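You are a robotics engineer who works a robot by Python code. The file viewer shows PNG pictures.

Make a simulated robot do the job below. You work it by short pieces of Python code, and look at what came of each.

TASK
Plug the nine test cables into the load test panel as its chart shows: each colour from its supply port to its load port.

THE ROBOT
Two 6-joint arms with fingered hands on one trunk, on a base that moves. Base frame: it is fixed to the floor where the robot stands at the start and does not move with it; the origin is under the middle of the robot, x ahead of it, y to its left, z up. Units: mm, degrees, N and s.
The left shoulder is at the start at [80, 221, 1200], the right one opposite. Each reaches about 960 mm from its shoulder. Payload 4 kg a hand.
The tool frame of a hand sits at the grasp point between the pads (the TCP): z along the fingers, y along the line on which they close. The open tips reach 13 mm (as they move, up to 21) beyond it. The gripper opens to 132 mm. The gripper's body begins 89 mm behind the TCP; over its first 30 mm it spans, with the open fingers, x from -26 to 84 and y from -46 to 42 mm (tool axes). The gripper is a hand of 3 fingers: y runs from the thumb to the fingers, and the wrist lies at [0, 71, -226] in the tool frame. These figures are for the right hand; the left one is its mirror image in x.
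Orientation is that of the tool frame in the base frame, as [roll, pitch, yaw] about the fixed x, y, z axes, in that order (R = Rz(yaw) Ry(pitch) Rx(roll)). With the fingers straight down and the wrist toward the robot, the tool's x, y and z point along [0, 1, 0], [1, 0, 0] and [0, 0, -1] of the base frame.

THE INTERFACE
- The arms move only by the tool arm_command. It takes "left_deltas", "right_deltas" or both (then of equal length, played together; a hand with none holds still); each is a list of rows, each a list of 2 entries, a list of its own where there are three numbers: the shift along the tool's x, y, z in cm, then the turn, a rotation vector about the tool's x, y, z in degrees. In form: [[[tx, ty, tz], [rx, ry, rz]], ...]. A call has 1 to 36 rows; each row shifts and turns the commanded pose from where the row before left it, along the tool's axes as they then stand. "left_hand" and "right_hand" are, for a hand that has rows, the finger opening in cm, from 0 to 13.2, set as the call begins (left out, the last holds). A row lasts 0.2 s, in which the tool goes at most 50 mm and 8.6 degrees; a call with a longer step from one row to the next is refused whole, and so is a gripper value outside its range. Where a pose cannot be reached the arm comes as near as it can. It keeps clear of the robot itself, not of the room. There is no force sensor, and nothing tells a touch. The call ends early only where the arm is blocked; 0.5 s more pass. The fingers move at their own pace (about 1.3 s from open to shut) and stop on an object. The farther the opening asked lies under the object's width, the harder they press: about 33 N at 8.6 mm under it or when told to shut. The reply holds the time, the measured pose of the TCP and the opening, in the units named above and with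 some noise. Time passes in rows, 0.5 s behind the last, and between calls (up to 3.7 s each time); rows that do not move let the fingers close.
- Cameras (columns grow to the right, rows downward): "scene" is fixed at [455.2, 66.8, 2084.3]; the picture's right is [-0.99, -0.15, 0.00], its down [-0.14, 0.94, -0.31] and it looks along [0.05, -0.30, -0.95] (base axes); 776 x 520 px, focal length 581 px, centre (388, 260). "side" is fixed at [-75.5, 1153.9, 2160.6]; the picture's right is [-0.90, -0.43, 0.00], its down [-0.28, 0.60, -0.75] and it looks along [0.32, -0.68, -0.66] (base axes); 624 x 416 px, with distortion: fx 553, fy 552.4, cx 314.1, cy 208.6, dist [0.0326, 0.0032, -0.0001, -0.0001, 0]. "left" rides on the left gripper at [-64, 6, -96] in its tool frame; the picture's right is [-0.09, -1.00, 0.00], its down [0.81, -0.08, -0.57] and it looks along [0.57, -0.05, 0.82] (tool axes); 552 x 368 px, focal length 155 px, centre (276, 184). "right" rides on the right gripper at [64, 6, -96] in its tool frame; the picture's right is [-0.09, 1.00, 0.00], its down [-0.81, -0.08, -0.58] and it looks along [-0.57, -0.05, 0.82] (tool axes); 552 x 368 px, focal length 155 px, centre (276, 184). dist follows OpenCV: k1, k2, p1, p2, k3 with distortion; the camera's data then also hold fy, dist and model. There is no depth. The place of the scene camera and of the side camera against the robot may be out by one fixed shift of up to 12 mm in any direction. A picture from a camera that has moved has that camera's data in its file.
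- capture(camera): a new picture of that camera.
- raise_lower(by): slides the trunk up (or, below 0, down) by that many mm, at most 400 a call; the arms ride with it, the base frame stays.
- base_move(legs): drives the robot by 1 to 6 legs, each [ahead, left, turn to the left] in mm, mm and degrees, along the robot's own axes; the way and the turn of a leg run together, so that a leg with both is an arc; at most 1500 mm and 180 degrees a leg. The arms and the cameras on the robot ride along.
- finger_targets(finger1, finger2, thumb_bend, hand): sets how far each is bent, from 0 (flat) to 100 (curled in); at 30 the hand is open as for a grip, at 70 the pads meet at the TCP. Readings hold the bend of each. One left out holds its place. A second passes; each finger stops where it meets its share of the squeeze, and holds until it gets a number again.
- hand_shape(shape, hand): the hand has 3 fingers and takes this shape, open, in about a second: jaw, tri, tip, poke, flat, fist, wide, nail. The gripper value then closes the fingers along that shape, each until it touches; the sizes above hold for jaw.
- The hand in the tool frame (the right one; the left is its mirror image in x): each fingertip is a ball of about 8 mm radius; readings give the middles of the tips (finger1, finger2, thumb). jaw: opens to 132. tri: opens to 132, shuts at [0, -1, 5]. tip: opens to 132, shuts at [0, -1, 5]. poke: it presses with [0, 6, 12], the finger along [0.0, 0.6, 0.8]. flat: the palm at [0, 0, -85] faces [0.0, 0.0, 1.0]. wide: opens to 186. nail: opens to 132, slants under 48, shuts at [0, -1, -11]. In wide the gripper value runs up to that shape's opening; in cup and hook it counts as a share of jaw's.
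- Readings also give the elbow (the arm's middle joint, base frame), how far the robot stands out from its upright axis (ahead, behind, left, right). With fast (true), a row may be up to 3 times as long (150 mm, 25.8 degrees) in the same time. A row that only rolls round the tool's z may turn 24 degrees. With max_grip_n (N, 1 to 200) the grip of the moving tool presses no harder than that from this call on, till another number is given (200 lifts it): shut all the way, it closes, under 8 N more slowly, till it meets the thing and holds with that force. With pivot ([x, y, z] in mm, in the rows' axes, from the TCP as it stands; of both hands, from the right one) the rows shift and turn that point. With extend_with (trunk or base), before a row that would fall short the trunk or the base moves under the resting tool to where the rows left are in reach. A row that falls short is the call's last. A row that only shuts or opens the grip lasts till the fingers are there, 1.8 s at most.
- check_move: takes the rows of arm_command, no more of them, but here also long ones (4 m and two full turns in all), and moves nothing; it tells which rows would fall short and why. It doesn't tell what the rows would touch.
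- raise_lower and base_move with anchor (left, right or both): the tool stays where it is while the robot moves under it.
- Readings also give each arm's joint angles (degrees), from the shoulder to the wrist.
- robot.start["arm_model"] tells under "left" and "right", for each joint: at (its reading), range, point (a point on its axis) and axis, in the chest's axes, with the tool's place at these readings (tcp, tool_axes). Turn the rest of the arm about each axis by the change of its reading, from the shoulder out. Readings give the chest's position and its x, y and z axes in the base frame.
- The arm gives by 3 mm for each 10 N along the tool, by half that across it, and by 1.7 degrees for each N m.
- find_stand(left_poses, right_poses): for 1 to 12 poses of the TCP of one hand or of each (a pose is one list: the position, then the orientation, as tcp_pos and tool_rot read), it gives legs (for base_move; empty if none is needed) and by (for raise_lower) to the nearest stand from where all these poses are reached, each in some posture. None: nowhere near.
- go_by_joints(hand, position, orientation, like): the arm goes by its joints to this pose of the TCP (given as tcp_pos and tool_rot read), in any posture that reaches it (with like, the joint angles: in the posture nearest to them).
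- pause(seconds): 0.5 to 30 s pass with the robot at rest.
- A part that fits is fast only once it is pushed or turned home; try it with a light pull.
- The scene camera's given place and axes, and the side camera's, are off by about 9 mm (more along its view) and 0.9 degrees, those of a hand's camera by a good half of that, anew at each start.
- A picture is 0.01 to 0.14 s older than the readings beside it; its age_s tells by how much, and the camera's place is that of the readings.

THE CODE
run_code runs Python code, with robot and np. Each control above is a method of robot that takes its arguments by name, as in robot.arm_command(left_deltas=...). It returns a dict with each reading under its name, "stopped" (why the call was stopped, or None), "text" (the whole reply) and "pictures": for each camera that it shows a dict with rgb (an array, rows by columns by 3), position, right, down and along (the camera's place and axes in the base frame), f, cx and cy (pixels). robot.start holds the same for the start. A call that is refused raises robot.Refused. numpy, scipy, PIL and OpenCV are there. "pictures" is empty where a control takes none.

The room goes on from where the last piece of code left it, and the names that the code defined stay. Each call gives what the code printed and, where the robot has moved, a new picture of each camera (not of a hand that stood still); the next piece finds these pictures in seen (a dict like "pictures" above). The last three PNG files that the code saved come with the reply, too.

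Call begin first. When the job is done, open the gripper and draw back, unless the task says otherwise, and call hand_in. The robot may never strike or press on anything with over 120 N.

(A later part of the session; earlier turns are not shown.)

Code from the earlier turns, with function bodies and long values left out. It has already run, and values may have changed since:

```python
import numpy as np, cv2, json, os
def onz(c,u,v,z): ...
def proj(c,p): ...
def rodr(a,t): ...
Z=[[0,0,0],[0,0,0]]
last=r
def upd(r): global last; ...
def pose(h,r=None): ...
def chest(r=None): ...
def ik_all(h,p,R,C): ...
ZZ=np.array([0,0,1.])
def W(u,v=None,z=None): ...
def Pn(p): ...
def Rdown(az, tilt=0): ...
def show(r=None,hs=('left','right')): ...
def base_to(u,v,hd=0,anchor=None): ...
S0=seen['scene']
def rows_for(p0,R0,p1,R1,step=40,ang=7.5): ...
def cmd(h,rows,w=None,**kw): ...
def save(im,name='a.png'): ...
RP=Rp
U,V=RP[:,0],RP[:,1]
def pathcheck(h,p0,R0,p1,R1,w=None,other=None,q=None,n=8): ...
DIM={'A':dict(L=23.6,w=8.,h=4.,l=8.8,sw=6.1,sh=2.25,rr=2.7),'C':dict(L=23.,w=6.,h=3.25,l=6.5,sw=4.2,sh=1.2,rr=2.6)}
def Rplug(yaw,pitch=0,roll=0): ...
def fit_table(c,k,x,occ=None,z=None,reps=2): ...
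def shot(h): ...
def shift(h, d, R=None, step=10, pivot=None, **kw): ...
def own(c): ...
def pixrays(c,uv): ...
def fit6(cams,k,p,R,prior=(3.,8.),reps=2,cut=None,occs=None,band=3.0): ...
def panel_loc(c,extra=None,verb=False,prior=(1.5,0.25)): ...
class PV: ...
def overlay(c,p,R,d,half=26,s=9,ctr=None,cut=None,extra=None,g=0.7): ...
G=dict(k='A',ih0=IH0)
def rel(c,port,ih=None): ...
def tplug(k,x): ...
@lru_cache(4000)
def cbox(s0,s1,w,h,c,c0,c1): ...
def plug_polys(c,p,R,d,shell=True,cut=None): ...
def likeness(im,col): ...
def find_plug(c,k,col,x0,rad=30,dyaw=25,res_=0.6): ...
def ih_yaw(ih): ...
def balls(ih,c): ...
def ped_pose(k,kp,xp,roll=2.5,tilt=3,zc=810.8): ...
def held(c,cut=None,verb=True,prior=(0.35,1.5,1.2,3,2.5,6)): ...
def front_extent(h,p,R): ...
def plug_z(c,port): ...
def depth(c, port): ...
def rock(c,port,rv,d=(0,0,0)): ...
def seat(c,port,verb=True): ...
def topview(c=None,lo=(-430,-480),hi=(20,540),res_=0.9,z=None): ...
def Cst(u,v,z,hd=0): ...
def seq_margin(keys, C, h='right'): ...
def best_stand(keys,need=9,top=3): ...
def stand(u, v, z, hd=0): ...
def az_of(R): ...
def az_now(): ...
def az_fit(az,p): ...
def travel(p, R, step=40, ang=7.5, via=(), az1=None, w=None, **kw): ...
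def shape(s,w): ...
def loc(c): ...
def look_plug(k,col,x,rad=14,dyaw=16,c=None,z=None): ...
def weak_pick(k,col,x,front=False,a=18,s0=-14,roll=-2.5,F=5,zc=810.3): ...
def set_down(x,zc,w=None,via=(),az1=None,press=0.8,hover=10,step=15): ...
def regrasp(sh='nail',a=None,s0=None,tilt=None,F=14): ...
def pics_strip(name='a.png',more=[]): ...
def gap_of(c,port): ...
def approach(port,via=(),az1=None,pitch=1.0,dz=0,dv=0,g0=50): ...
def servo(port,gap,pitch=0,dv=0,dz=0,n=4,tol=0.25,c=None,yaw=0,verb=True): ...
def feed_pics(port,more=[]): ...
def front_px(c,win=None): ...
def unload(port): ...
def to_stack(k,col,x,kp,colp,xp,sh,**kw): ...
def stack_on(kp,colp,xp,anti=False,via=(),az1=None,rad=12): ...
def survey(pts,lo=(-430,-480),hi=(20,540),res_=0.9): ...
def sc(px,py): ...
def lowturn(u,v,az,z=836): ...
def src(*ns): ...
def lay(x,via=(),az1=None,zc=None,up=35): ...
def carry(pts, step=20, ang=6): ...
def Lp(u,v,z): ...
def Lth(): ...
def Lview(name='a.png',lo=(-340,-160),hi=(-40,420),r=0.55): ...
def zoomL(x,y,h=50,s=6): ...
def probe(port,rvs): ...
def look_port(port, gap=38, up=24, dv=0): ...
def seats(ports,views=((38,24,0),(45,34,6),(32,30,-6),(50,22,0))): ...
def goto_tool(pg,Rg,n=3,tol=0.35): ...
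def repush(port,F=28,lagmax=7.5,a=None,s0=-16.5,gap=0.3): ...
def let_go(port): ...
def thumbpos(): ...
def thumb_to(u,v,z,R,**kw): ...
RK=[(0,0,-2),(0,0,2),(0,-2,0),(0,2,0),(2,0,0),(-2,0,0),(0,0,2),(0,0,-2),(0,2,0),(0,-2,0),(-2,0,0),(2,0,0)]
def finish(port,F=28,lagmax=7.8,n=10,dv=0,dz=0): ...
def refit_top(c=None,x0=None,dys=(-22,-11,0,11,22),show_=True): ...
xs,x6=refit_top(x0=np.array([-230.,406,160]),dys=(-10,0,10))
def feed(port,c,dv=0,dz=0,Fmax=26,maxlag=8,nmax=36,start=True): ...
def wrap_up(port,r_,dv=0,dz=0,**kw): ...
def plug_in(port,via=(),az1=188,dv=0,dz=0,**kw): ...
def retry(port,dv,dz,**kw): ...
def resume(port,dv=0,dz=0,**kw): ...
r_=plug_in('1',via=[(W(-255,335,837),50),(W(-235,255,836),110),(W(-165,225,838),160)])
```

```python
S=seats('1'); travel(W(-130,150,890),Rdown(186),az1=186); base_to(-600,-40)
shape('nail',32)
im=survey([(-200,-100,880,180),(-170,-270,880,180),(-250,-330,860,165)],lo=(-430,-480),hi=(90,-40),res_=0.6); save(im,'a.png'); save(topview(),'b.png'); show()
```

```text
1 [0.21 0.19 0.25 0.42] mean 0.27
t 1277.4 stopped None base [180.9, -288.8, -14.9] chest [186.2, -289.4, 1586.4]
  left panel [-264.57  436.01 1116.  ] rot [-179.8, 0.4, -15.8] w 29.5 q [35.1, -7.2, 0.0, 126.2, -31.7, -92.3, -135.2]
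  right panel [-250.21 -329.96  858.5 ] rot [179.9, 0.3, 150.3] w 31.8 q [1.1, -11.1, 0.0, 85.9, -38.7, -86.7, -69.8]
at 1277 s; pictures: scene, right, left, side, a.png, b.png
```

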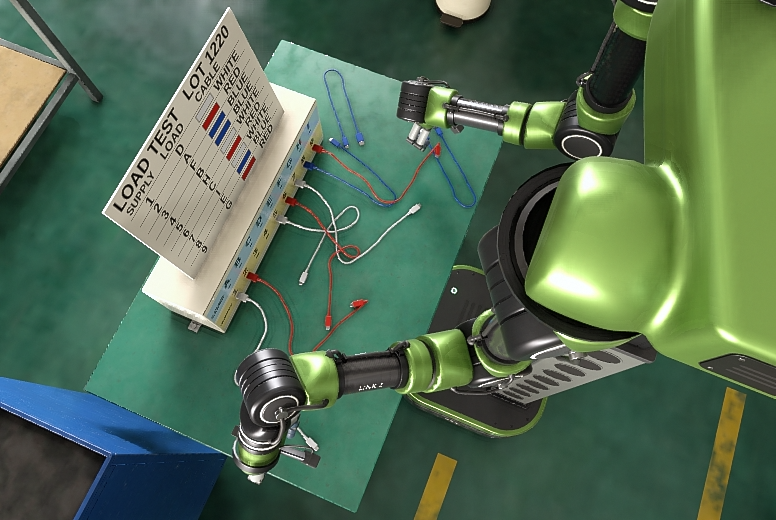

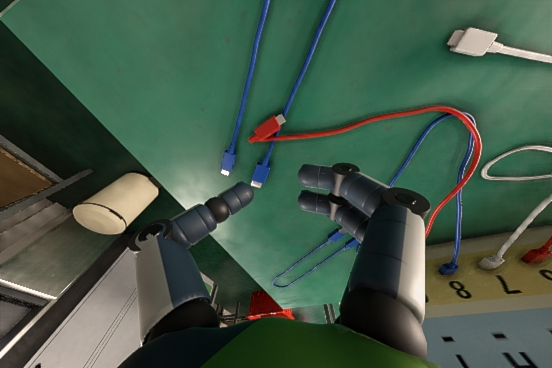

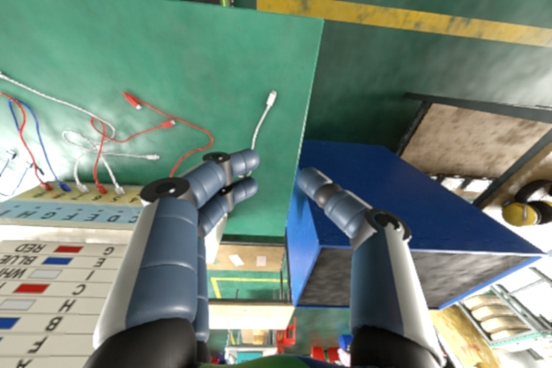

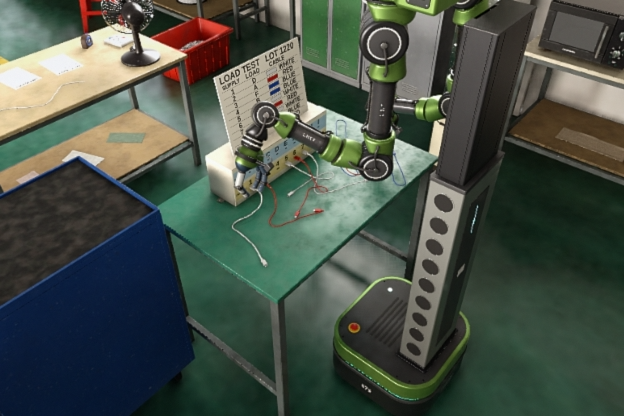

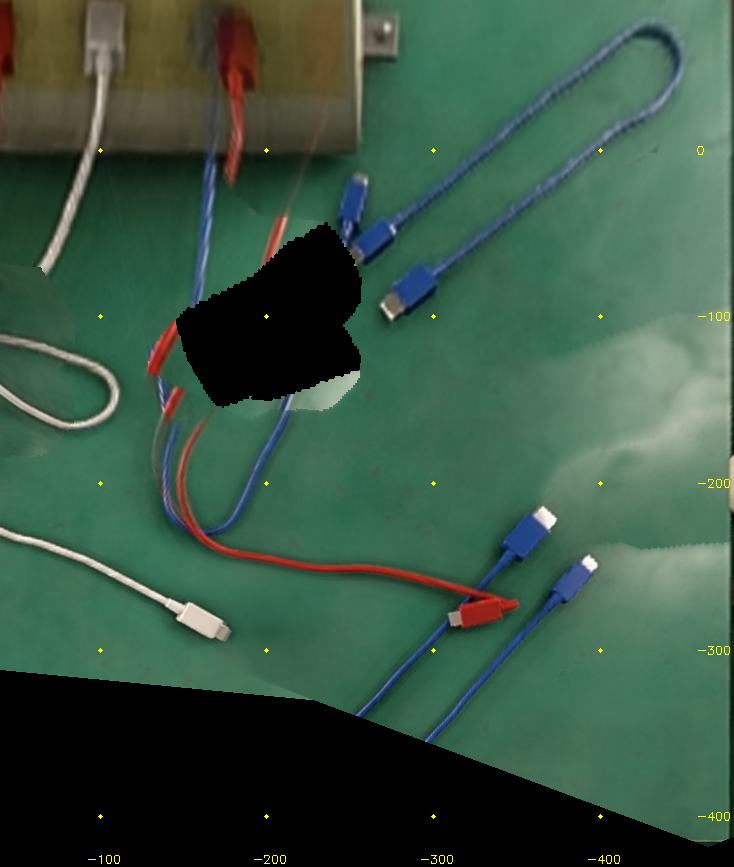

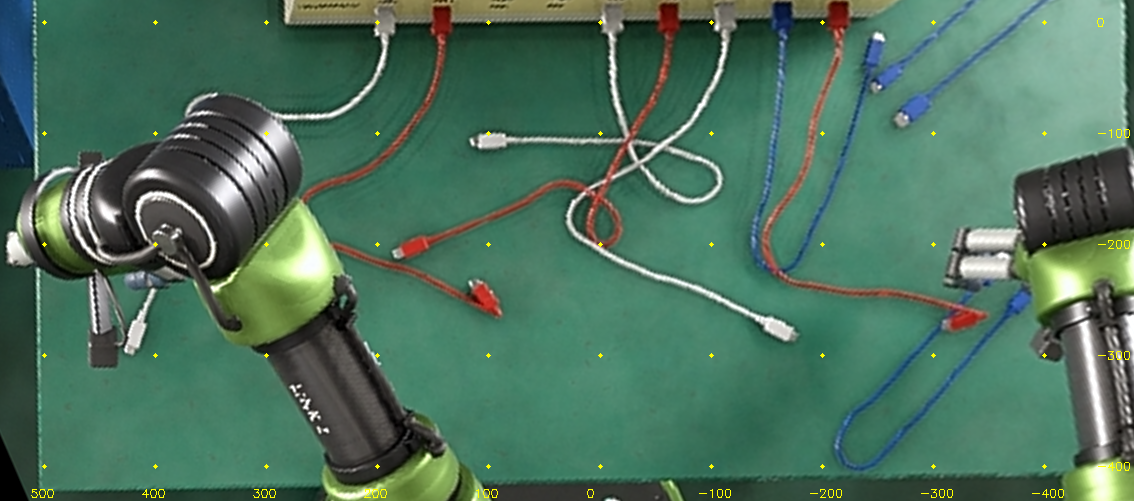

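```python
def to_stack(k,col,x,kp,colp,xp,sh='jaw',s0=-15.0,**kw):
    ok=weak_pick(k,col,x)
    if not ok: pics_strip(); return False
    ok=stack_on(kp,colp,xp,**kw)
    if not ok:
        R=Rplug(xp[2]+(180 if kw.get('anti') else 0)); xp=G['xp']; x0=np.r_[xp[:2]-23.2*np.array([np.cos(np.radians(xp[2])),np.sin(np.radians(xp[2]))]),xp[2]+180] if kw.get('anti') else xp
        G['xs'],x6=refit_top(x0=np.array(x0)); return False
    regrasp(sh,s0=s0,a=14 if k=='A' else 15); pics_strip(more=G['spics']); return True
ok=to_stack('A','b',np.array([-222.,-363,-45]),'C','b',np.array([-250.,-392,-45])); print(ok,az_now()); show()
```

```text
pick [-223.51 -361.98  -41.68] sc 1.32 z 0.7 [ 0.55 -0.43  1.03] w 10.3 10.1 fit [ 0.52  0.27 -0.39 -1.   -2.87  4.1 ] 0.87
stack: pedestal [-248.92 -391.05  -40.5 ] sc 1.31 err [ 0.36  0.29 -0.44] on top [-250.12 -394.31  -51.6 ] [ 1.43 -0.94] dyaw -11 tilt [ 1.2  -2.81 -0.13] 0.9
regrasp err [ 0.62 -0.44 -0.25] w 7.7 fit [ 0.08  1.59  0.   -0.26 -1.19  5.39] 0.69 balls [-33.23   7.53   0.36 -10.24  12.01   0.99 -19.01 -15.41   1.7 ]
True 141.30926365495952
t 1301.9 stopped None base [180.9, -288.8, -14.9] chest [185.8, -290.2, 1585.9]
  left panel [-264.96  435.91 1116.2 ] rot [-179.8, 0.4, -15.8] w 29.5 q [35.1, -7.2, 0.0, 126.2, -31.7, -92.3, -135.2]
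  right panel [-265.07 -381.36  835.1 ] rot [178.3, 3.6, 126.5] w 7.7 q [13.2, -8.9, 0.0, 79.9, -35.5, -87.3, -56.3]
at 1302 s; pictures: scene, right, side, a.png
```

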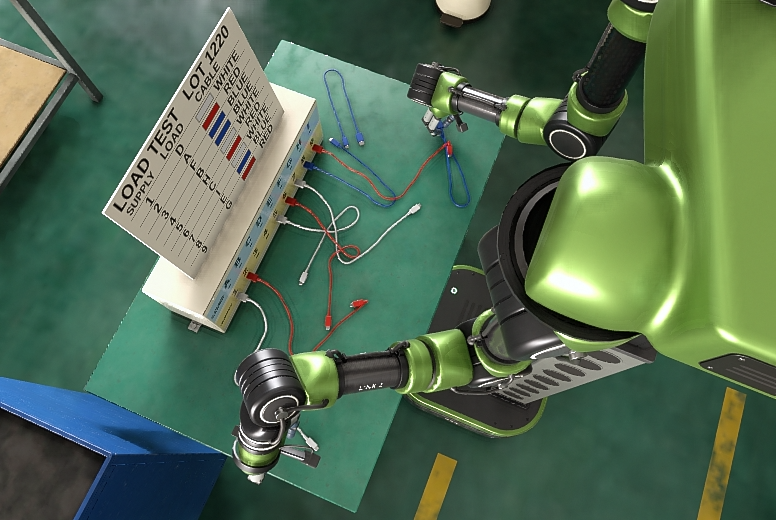

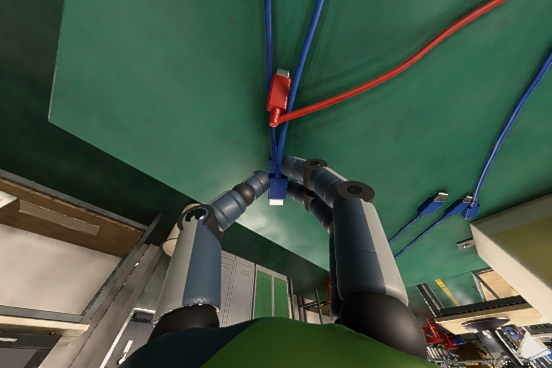

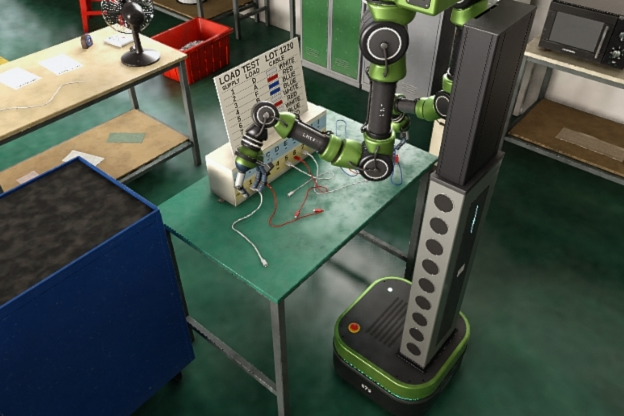

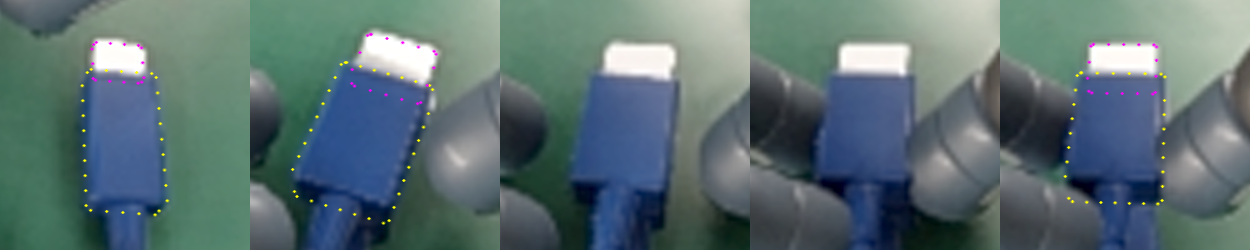

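```python
carry([(-285,-460,850,150),(-310,-490,930,165)],step=12); a=topview(lo=(-440,-520),hi=(-100,-100),res_=0.7)
carry([(-310,-470,1040,185)],step=12); b=topview(lo=(-440,-520),hi=(-100,-100),res_=0.7); save(np.hstack([a,b]),'a.png')
```

```text
at 1308 s; pictures: scene, right, side, a.png
```

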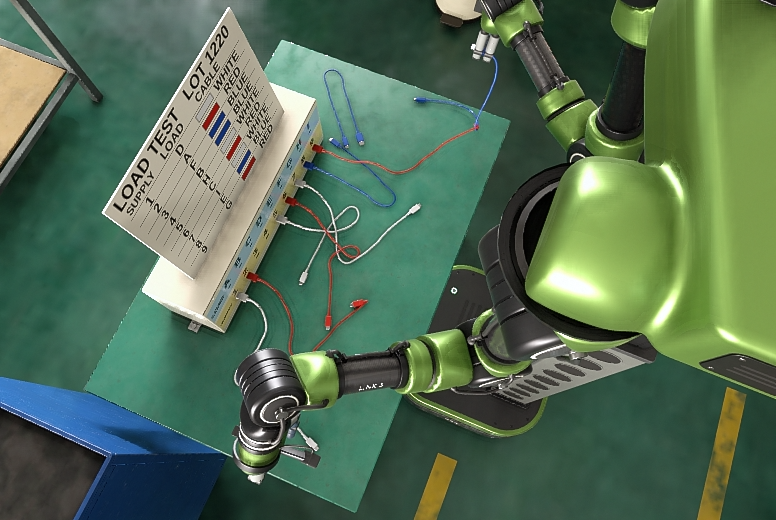

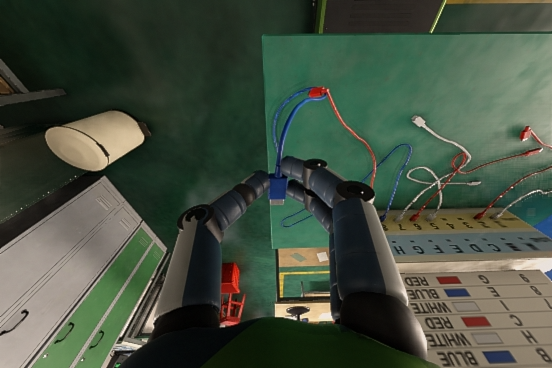

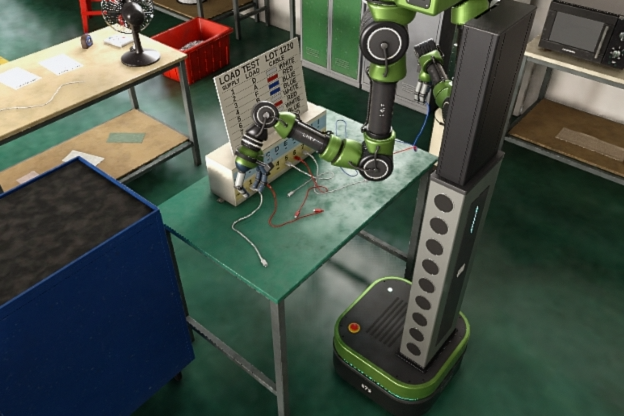

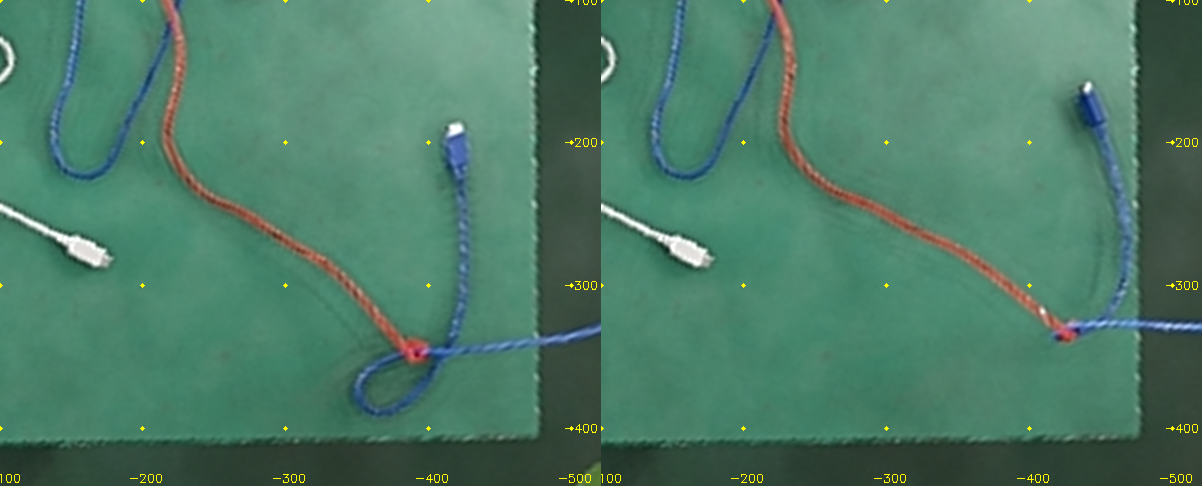

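```python
print([ (az,z,round(seq_margin([(-250,-350,z,az)],chest()))) for az in(190,210,230) for z in(1150,1250,1320)])
carry([(-260,-360,1060,200),(-250,-340,1180,210)],step=12); c=shot('right'); save(cv2.resize(c['rgb'][20:220,180:420],None,fx=4,fy=4,interpolation=cv2.INTER_CUBIC),'a.png')
```

```text
[(190, 1150, -2), (190, 1250, -11), (190, 1320, -18), (210, 1150, -5), (210, 1250, -15), (210, 1320, -18), (230, 1150, -7), (230, 1250, -17), (230, 1320, -21)]
at 1316 s; pictures: scene, right, side, a.png
```

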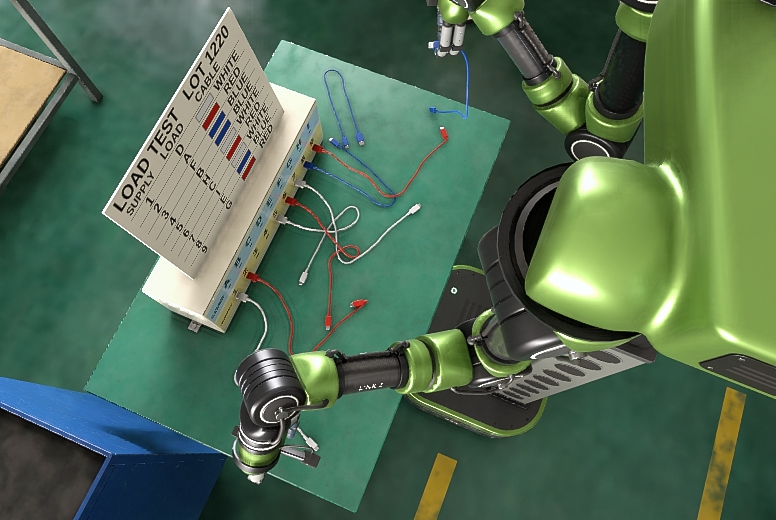

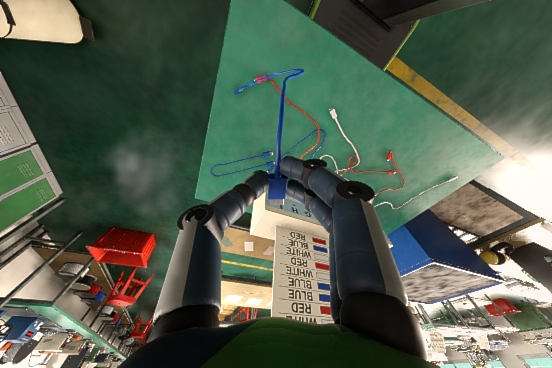

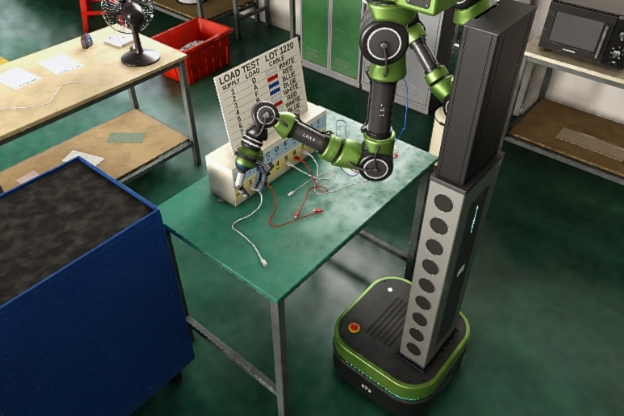

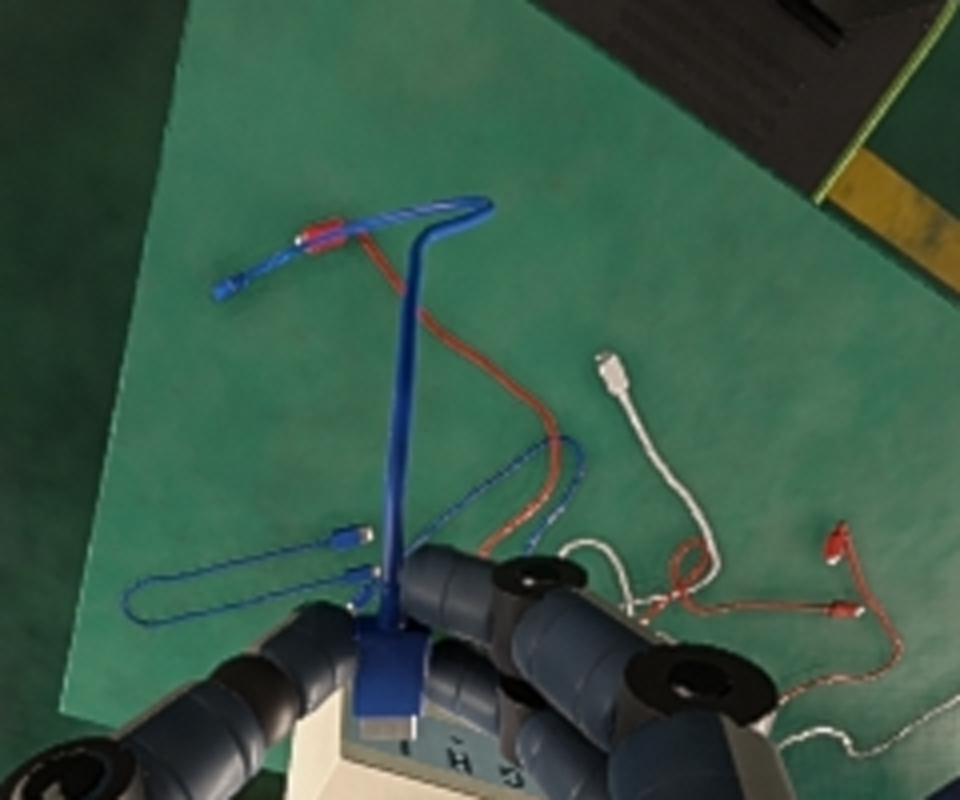

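```python
S_=robot.capture(camera='scene')['pictures']['scene']
def tri(c1,p1,c2,p2,off1=np.zeros(3)):
    d1=pixrays(c1,np.array([p1],float))[0]; d2=pixrays(c2,np.array([p2],float))[0]; o1=c1['position']-RP@off1; o2=c2['position']
    t=np.linalg.lstsq(np.c_[d1,-d2],o2-o1,rcond=None)[0]; a,b=o1+t[0]*d1,o2+t[1]*d2; return Pn((a+b)/2),np.linalg.norm(a-b)
print(tri(S0,(433,110),c,(235,93),np.array([5,16,0.])), tri(S0,(467,117),c,(302,71),np.array([5,16,0.])))
for u in(-600,-660,-720):
    print(u,[round(seq_margin([(-250,-340,z,200),(-300,-150,z,200),(-330,30,z,200)],Cst(u,0,1586))) for z in(1180,1220,1260)],[round(seq_margin([(-250,-340,z,200),(-300,-150,z,200),(-330,30,z,200)],Cst(u,120,1586))) for z in(1180,1220,1260)])
```

```text
(array([-567.22, -199.98, 1788.71]), np.float64(339.4128458072202)) (array([-551.48, -281.55, 1703.62]), np.float64(579.5818522749274))
-600 [-6, -10, -13] [-14, -18, -5]
-660 [-10, -15, -19] [-6, -9, -12]
-720 [-7, -11, -15] [-13, -17, -7]
at 1319 s; pictures: none, as the robot has not moved
```

```python
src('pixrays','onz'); print(Pn(c['position']),Pn(S0['position']),Pn(S_['position'])); show()
print(Pn(onz(c,235,93,805)),sc(433,110),Pn(onz(c,235,93,850)),Pn(onz(S0,433,110,850))-[5,16,0])
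for u,v in[(-600,-40),(-700,0),(-700,120),(-780,120)]:
    for p in[(-250,-340,1220),(-300,-150,1220),(-330,30,1220)]:
        print((u,v),p,[np.round(t[1]).astype(int).tolist() for t in ik_all('right',W(*p),Rdown(200),Cst(u,v,1586)) if t[1][5]<0 and abs(t[1][0])<107])
```

```text
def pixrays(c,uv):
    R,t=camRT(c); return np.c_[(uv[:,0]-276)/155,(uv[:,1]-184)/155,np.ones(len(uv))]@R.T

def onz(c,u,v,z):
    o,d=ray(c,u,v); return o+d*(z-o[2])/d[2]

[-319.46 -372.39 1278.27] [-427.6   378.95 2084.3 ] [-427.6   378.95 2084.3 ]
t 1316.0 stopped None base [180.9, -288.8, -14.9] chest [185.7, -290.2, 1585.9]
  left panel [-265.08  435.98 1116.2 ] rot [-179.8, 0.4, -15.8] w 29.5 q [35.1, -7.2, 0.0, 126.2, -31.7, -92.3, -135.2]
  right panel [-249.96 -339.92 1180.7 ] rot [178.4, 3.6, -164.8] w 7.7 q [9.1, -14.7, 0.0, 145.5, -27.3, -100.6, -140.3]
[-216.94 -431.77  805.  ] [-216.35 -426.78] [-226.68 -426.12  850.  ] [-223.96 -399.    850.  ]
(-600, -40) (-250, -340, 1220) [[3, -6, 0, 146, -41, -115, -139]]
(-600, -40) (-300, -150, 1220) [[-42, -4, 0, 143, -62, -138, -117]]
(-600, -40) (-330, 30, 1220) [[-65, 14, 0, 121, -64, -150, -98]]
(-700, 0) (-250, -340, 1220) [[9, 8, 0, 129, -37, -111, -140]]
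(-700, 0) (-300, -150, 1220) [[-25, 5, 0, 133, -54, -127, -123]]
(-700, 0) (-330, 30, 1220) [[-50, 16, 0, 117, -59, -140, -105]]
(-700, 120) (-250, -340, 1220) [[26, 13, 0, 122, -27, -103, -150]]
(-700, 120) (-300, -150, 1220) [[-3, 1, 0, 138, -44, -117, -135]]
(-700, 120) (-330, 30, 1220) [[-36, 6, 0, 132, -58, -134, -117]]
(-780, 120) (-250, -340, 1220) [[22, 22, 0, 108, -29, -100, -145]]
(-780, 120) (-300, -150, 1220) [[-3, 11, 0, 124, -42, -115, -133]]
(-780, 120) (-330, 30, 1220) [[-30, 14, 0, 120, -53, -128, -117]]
at 1319 s; pictures: none, as the robot has not moved
```

```python
def Rt(az,ty=0,tx=0): return Rdown(az)@rodr([0,1,0],np.radians(ty))@rodr([1,0,0],np.radians(tx))
def chk(poses):
    p0,R0=pose('right'); q=None; out=dict(joint=999,table=999,panel=999,arm=999)
    for p,R in poses:
        o,q=pathcheck('right',p0,R0,p,R,q=q,w=20,n=5); p0,R0=p,R
        for k in out: out[k]=min(out[k],o[k])
    return out
res=[]
for ty in(-20,-35,-50):
    for tx in(0,-20,-35,20):
        R=Rt(205,ty,tx); o=chk([(W(-230,-340,1270),R),(W(-270,-150,1270),R),(W(-290,20,1270),R)]); res.append((ty,tx,o)); print(ty,tx,o,(R[:,2]@RP).round(2))
```

```text
-20 0 {'joint': -21, 'table': 354, 'panel': 281, 'arm': 74} [ 0.31  0.14 -0.94]
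-20 -20 {'joint': -20, 'table': 352, 'panel': 277, 'arm': 151} [ 0.15  0.45 -0.88]
-20 -35 {'joint': -15, 'table': 351, 'panel': 272, 'arm': 187} [ 0.01  0.64 -0.77]
-20 20 {'joint': -20, 'table': 355, 'panel': 278, 'arm': 23} [ 0.44 -0.17 -0.88]
-35 0 {'joint': -16, 'table': 355, 'panel': 281, 'arm': 67} [ 0.52  0.24 -0.82]
-35 -20 {'joint': -16, 'table': 356, 'panel': 280, 'arm': 146} [ 0.34  0.54 -0.77]
-35 -35 {'joint': -12, 'table': 353, 'panel': 272, 'arm': 183} [ 0.18  0.72 -0.67]
-35 20 {'joint': -17, 'table': 356, 'panel': 277, 'arm': 3} [ 0.63 -0.08 -0.77]
-50 0 {'joint': -15, 'table': 357, 'panel': 282, 'arm': 71} [ 0.69  0.32 -0.64]
-50 -20 {'joint': -15, 'table': 370, 'panel': 278, 'arm': 153} [ 0.51  0.61 -0.6 ]
-50 -35 {'joint': -12, 'table': 357, 'panel': 272, 'arm': 180} [ 0.33  0.79 -0.53]
-50 20 {'joint': -13, 'table': 356, 'panel': 277, 'arm': -6} [ 0.8  -0.01 -0.6 ]
at 1319 s; pictures: none, as the robot has not moved
```

```python
base_to(-760,130,anchor='right'); show()
for ty in(0,-15,-30):
    for tx in(0,-15,-30):
        R=Rt(200,ty,tx); o=chk([(W(-230,-340,1270),R),(W(-270,-150,1270),R),(W(-290,20,1270),R)]); print(ty,tx,o,(R[:,2]@RP).round(2))
```

```text
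t 1324.0 stopped None base [76.2, -89.0, -15.1] chest [76.8, -91.1, 1586.5]
  left panel [-420.81  599.72 1116.1 ] rot [-179.7, 0.4, -15.8] w 29.5 q [35.2, -7.2, 0.0, 126.3, -31.7, -92.3, -135.2]
  right panel [-249.49 -342.08 1180.5 ] rot [178.3, 3.4, -164.9] w 7.7 q [27.8, 14.9, 0.0, 111.9, -16.8, -91.5, -152.4]
0 0 {'joint': -15, 'table': 384, 'panel': 278, 'arm': 267} [ 0.  0. -1.]
0 -15 {'joint': -21, 'table': 383, 'panel': 275, 'arm': 293} [-0.09  0.24 -0.97]
0 -30 {'joint': -25, 'table': 382, 'panel': 268, 'arm': 318} [-0.17  0.47 -0.87]
-15 0 {'joint': -8, 'table': 384, 'panel': 279, 'arm': 269} [ 0.24  0.09 -0.97]
-15 -15 {'joint': -12, 'table': 383, 'panel': 281, 'arm': 290} [ 0.15  0.33 -0.93]
-15 -30 {'joint': -14, 'table': 382, 'panel': 277, 'arm': 312} [ 0.04  0.55 -0.84]
-30 0 {'joint': 3, 'table': 383, 'panel': 279, 'arm': 276} [ 0.47  0.17 -0.87]
-30 -15 {'joint': 3, 'table': 383, 'panel': 282, 'arm': 294} [ 0.37  0.41 -0.84]
-30 -30 {'joint': 2, 'table': 382, 'panel': 279, 'arm': 307} [ 0.24  0.62 -0.75]
at 1324 s; pictures: scene, left, side
```

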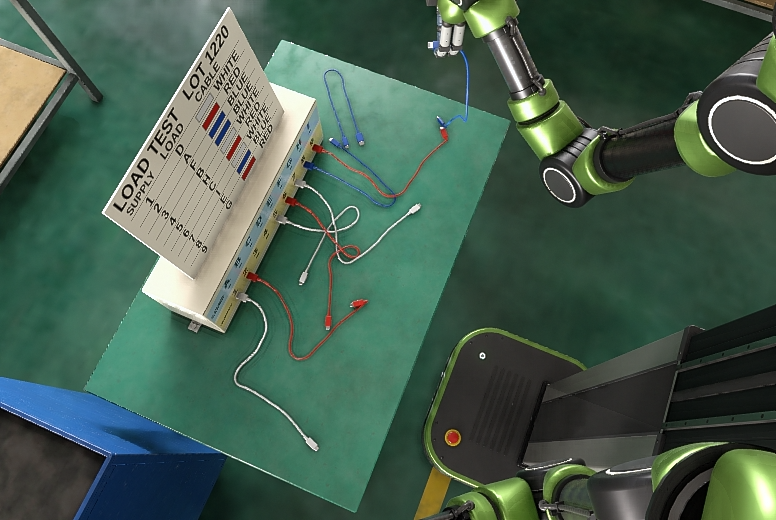

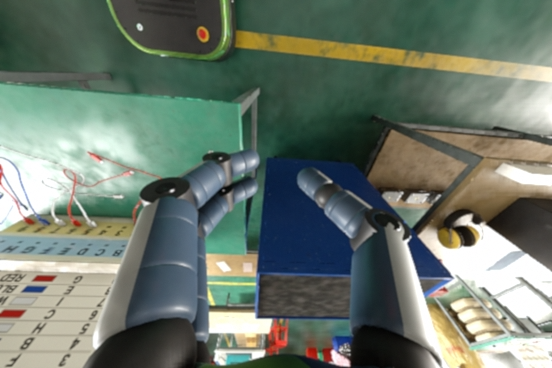

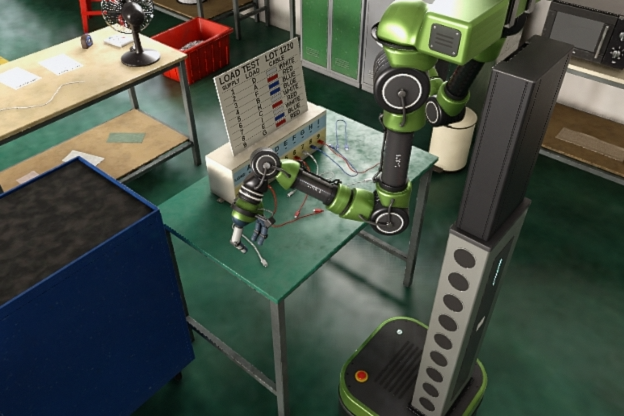

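```python
def go(poses,step=15,ang=6):
    o=chk(poses)
    if o['joint']<1 or o['table']<0 or o['panel']<2 or o['arm']<10: raise RuntimeError(str(o))
    p0,R0=pose('right'); rows=[]
    for p,R in poses: rows+=rows_for(p0,R0,p,R,step,ang); p0,R0=p,R
    return cmd('right',rows)
R=Rt(200,-38,-5)
go([(W(-235,-340,1265),R),(W(-270,-150,1265),R),(W(-290,50,1265),R)],step=15); upd(robot.pause(seconds=1.5)); save(topview(),'a.png')
```

```text
at 1333 s; pictures: scene, right, side, a.png
```

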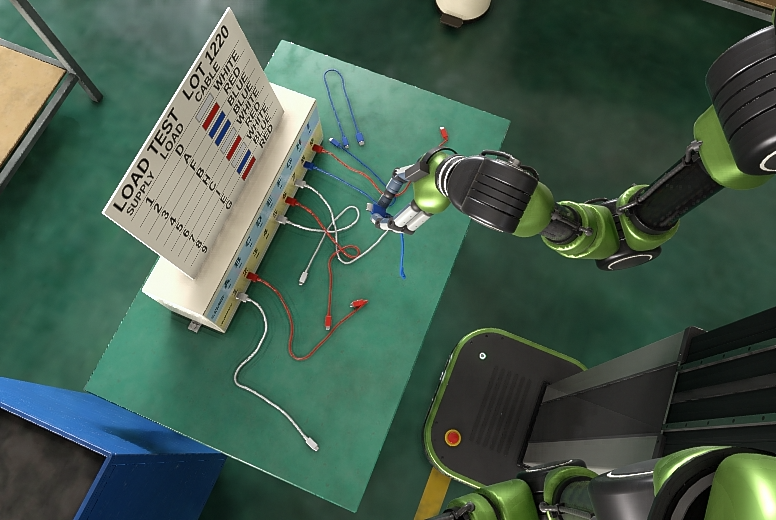

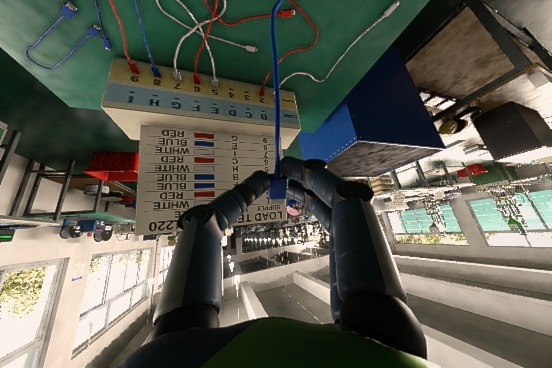

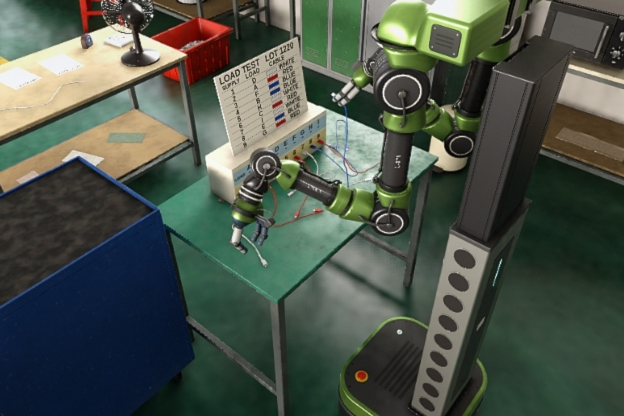

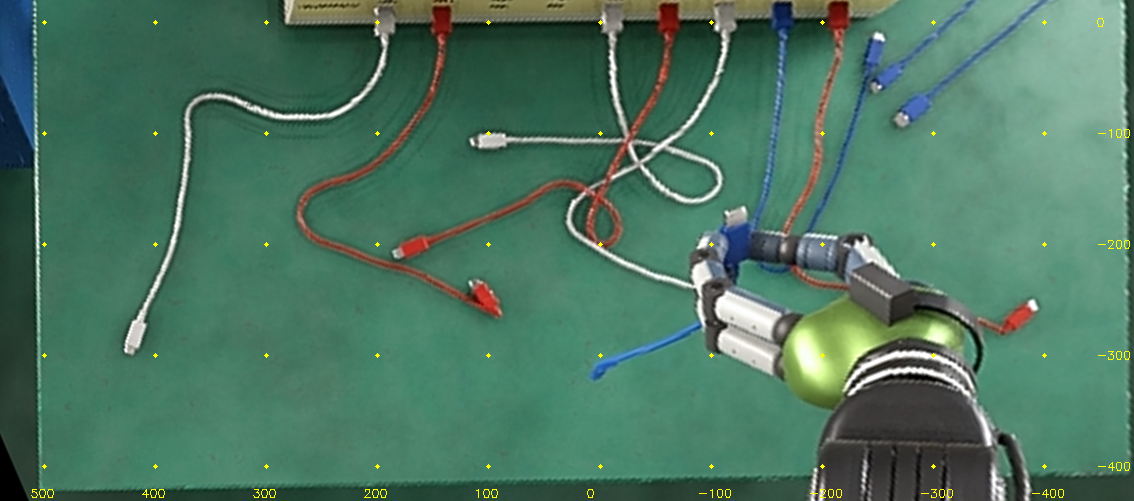

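```python
go([(W(-345,50,1262),Rt(200,-45,-5))],step=10); upd(robot.pause(seconds=1.0))
go([(W(-240,55,1175),Rt(197,-32,-3)),(W(-160,55,1070),Rt(193,-15,0)),(W(-140,55,980),Rt(190,-5,0))],step=12); save(topview(),'a.png'); show()
```

```text
Traceback (most recent call last):
  File "code162", line 1, in <module>
    go([(W(-345,50,1262),Rt(200,-45,-5))],step=10); upd(robot.pause(seconds=1.0))
    ~~^^^^^^^^^^^^^^^^^^^^^^^^^^^^^^^^^^^^^^^^^^^^
  File "code161", line 3, in go
    if o['joint']<1 or o['table']<0 or o['panel']<2 or o['arm']<10: raise RuntimeError(str(o))
                                                                    ^^^^^^^^^^^^^^^^^^^^^^^^^^
RuntimeError: {'joint': -3, 'table': 415, 'panel': 329, 'arm': 241}
at 1333 s; pictures: none, as the robot has not moved
```

```python
for p,R in[((-335,50,1240),Rt(200,-42,-5)),((-330,50,1235),Rt(200,-45,-15)),((-325,70,1235),Rt(200,-45,-15))]: print(p,chk([(W(*p),R)]))
print(chk([(W(-330,50,1235),Rt(200,-45,-15)),(W(-240,55,1165),Rt(197,-32,-3)),(W(-160,55,1070),Rt(193,-15,0)),(W(-140,55,980),Rt(190,-5,0))]))
```

```text
(-335, 50, 1240) {'joint': 1, 'table': 415, 'panel': 327, 'arm': 247}
(-330, 50, 1235) {'joint': 0, 'table': 417, 'panel': 326, 'arm': 271}
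(-325, 70, 1235) {'joint': 2, 'table': 415, 'panel': 325, 'arm': 269}
{'joint': 0, 'table': 165, 'panel': 122, 'arm': 271}
at 1333 s; pictures: none, as the robot has not moved
```

```python
go([(W(-328,50,1240),Rt(200,-42,-5))],step=10); upd(robot.pause(seconds=1.0))
go([(W(-240,55,1165),Rt(197,-32,-3)),(W(-160,55,1070),Rt(193,-15,0)),(W(-140,55,980),Rt(190,-5,0))],step=12); save(topview(),'a.png'); show()
```

```text
t 1344.2 stopped None base [76.2, -89.1, -15.1] chest [77.2, -87.4, 1585.2]
  left panel [-422.13  600.4  1115.7 ] rot [-179.8, 0.4, -15.8] w 29.5 q [35.3, -7.3, 0.0, 126.4, -31.6, -92.3, -135.3]
  right panel [-138.36   53.68  978.2 ] rot [-179.7, 4.8, 174.9] w 7.6 q [-22.8, 27.9, 0.0, 56.9, -40.1, -90.7, -73.6]
at 1344 s; pictures: scene, right, side, a.png
```

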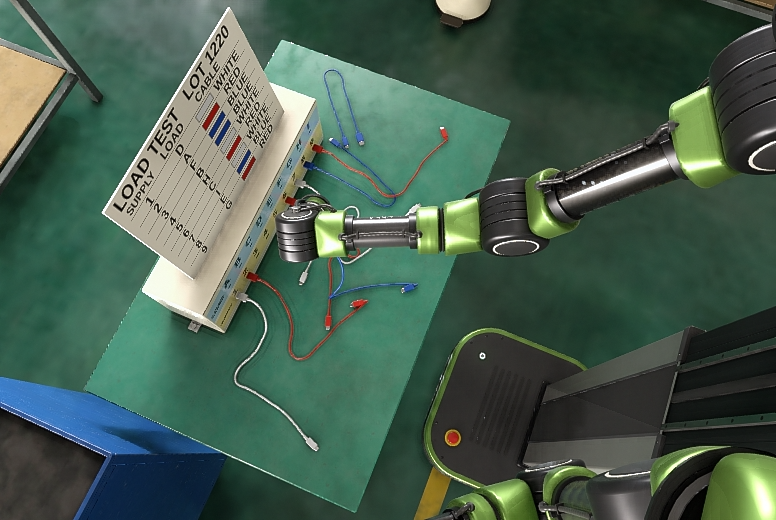

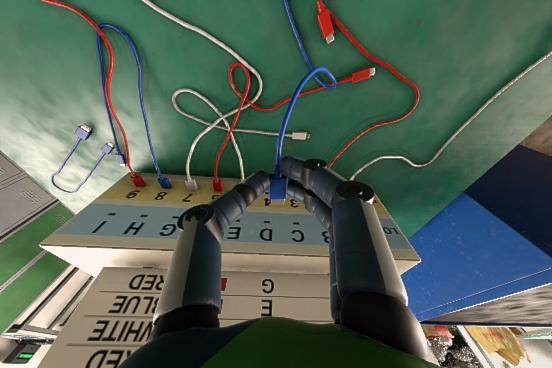

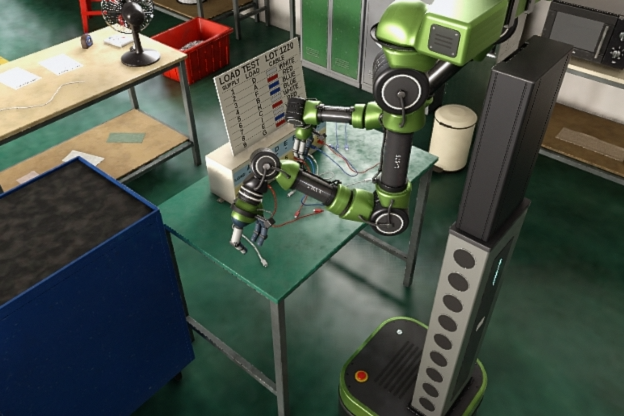

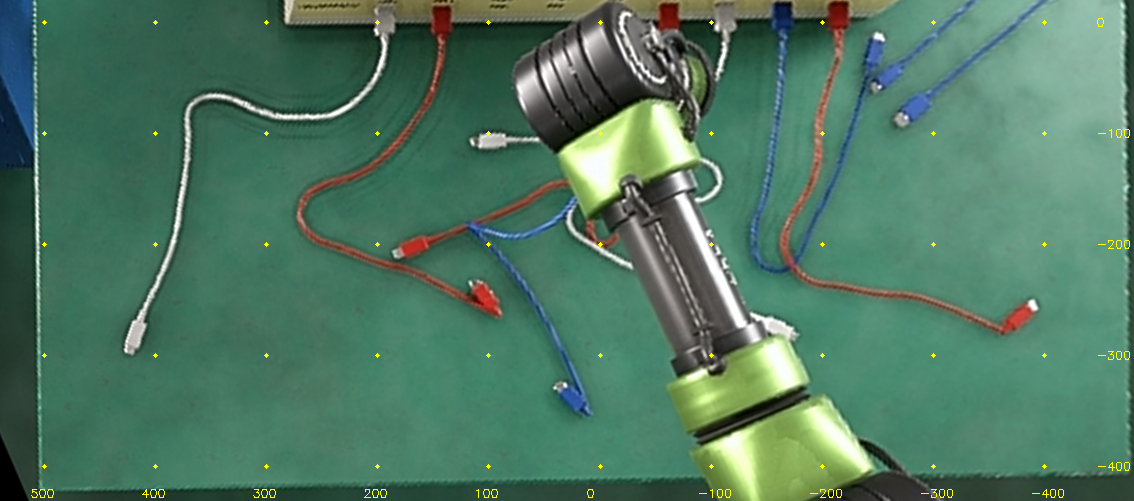

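```python
base_to(-545,150,anchor='right'); print(last['stopped'])
r_=plug_in('4',via=[W(-105,50,890)]); print(r_); show()
```

```text
None
  in hand [ 0.14  2.16 -0.24 -1.23  1.34  7.64] 0.68 w 7.6
  in hand [ 0.15  1.81 -0.12 -1.11  0.17  6.96] 0.55 w 7.6
  front extents at home [-7.84 -4.51 -3.7  -8.48 -2.94] f0 -1.47
  servo [-2.83 -0.18  0.07 -0.14  0.83 -0.2 ]
[-1.0 0.2 0.2 g9.7 f-0.0 L-0.8] [-0.2 0.4 -0.5 g9.4 f-0.0 L-0.7] [0.9 0.1 -0.1 g8.2 f-0.2 L-0.7] [1.8 -0.3 0.1 g7.3 f-0.4 L-0.6] [2.2 -0.2 0.1 g7.3 f-0.8 L-0.1] [2.8 -0.3 -0.0 g6.9 f-0.9 L0.4] [3.2 -0.7 -0.6 g6.5 f-0.3 L1.0] [3.2 -0.6 -0.5 g6.2 f-0.3 L1.9] [3.4 -0.5 -0.3 g6.1 f-0.5 L2.8] [4.7 -0.5 -0.2 g5.0 f-0.8 L3.4] [5.2 -0.3 -0.4 g4.8 f-0.9 L4.0] [5.4 -0.2 -0.6 g4.7 f-0.9 L4.8] r[5.9 -0.3 -0.0 g4.0 f-1.2 L5.3] r[8.1 0.1 0.1 g1.4 f-0.9 L4.0]
  4 home 15 w 8.0
  finish [9.2 g0.5 f-1.0 L4.2] [10.0 g0.2 f-1.1 L4.6] [10.2 g0.1 f-1.3 L5.5] [10.5 g0.0 f-1.2 L6.5] [10.6 g-0.4 f-1.2 L7.5] [10.7 g-0.4 f-1.3 L7.8] [10.7 g-0.4 f-1.4 L7.7] [10.7 g-0.4 f-1.3 L7.8] [10.5 g-0.2 f-1.6 L8.0] [10.8 g-0.6 f-1.7 L7.8] w 7.9
seat 4 [ 0.91  0.07 -0.06] [-0.6  -0.33 -0.11] 0.72
home
t 1379.5 stopped None base [279.5, -123.1, -14.9] chest [285.0, -123.5, 1586.5]
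  left panel [-213.52  619.66 1116.5 ] rot [-179.8, 0.4, -15.9] w 29.5 q [35.2, -7.3, 0.0, 126.3, -31.6, -92.3, -135.2]
  right panel [-54.38  47.85 906.1 ] rot [177.5, 5.2, 171.8] w 20.8 q [-24.9, 8.1, 0.0, 73.7, -36.9, -90.5, -67.4]
at 1379 s; pictures: scene, right, left, side, a.png
```

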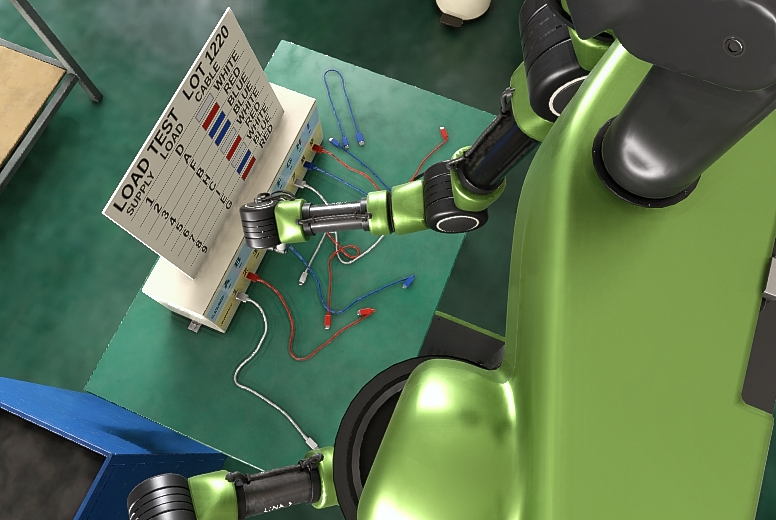

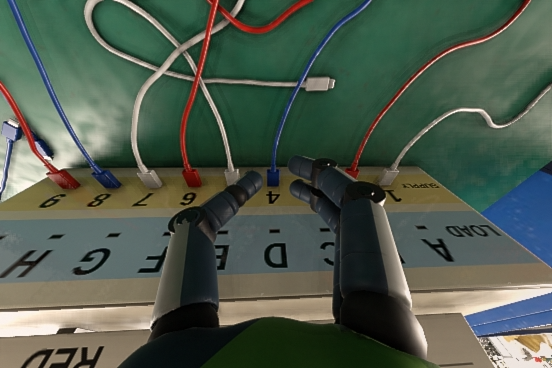

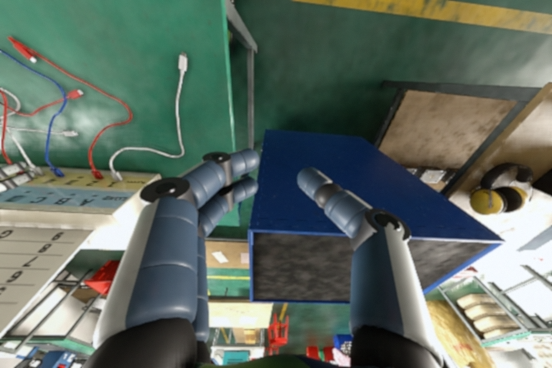

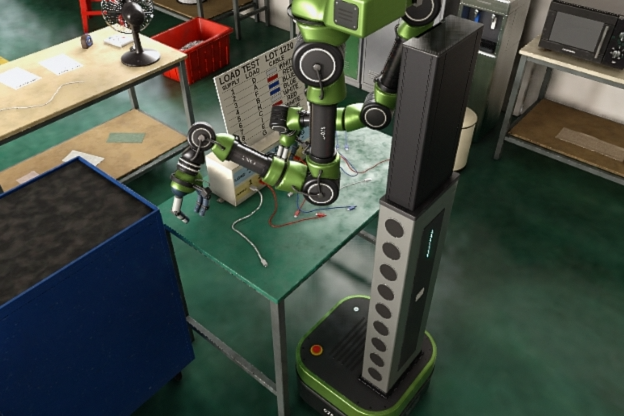

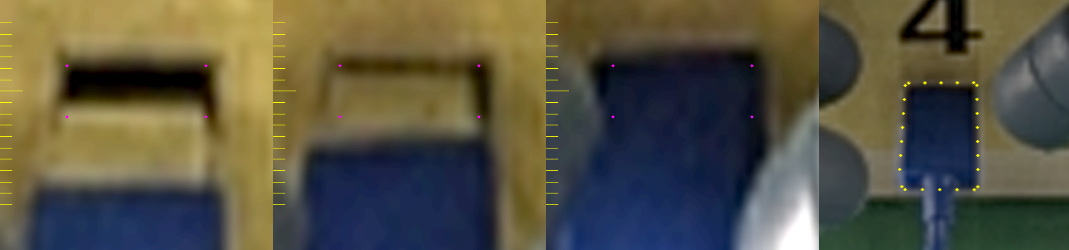

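```python
repush('5',gap=0.2); repush('6',gap=0.1); S5=seats('456789'); shift('right',-U*70+ZZ*30,step=25); save(topview(),'a.png')
```

```text
front [-4.35 -8.74 -6.34 -5.63 -2.5 ]
[ 0.31 -0.74 -0.25  0.35 -0.05  0.14]
[0.2 g-0.0 f0.1 L1.4] [0.4 g0.2 f-0.1 L2.8] [0.6 g0.2 f0.1 L4.2] [1.0 g-0.1 f-0.1 L5.4] [1.4 g-0.4 f-0.2 L6.6] [1.5 g-0.7 f-0.2 L7.4] [1.6 g-0.3 f-0.3 L7.4] [1.6 g-0.7 f-0.2 L7.5] [1.6 g-0.7 f-0.6 L7.5] [1.7 g-0.7 f-0.5 L7.4] [1.7 g-0.6 f-0.9 L7.5] [1.5 g-0.9 f-0.6 L7.7] [1.7 g0.6 f-2.6 L7.5] [1.7 g1.1 f-2.8 L7.5] [1.7 g0.5 f-2.4 L7.5] w 8.4
front [-4.25 -8.64 -6.24 -5.53 -2.4 ]
[ 0.78 -0.03 -0.63  0.25 -0.04  0.01]
[0.1 g0.2 f-0.2 L1.5] [0.3 g0.2 f-0.4 L2.9] [0.6 g0.3 f-0.5 L4.2] [1.1 g0.1 f-0.2 L5.3] [1.4 g-0.0 f-0.4 L6.6] [1.7 g0.1 f-0.8 L7.2] [1.7 g0.1 f-0.6 L7.5] [1.8 g-0.3 f-1.0 L7.5] [1.7 g-0.2 f-0.9 L7.5] [1.7 g-0.6 f-1.1 L7.5] [1.8 g-0.6 f-1.0 L7.5] [1.6 g-0.5 f-1.1 L7.7] [1.7 g-0.7 f-1.2 L7.5] [1.9 g-0.8 f-1.5 L7.4] [1.9 g-0.7 f-1.3 L7.5] w 9.7
4 [0.57 0.49 0.28 0.8 ] mean 0.53
5 [0.93 0.9  0.6  1.07] mean 0.87
6 [1.06 0.66 0.65 1.28] mean 0.91
7 [ 0.59  0.11 -0.03  0.54] mean 0.30
8 [0.41 0.6  0.57 0.46] mean 0.51
9 [-0.22 -0.22 -0.25 -0.38] mean -0.27
at 1443 s; pictures: scene, right, side, a.png
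```

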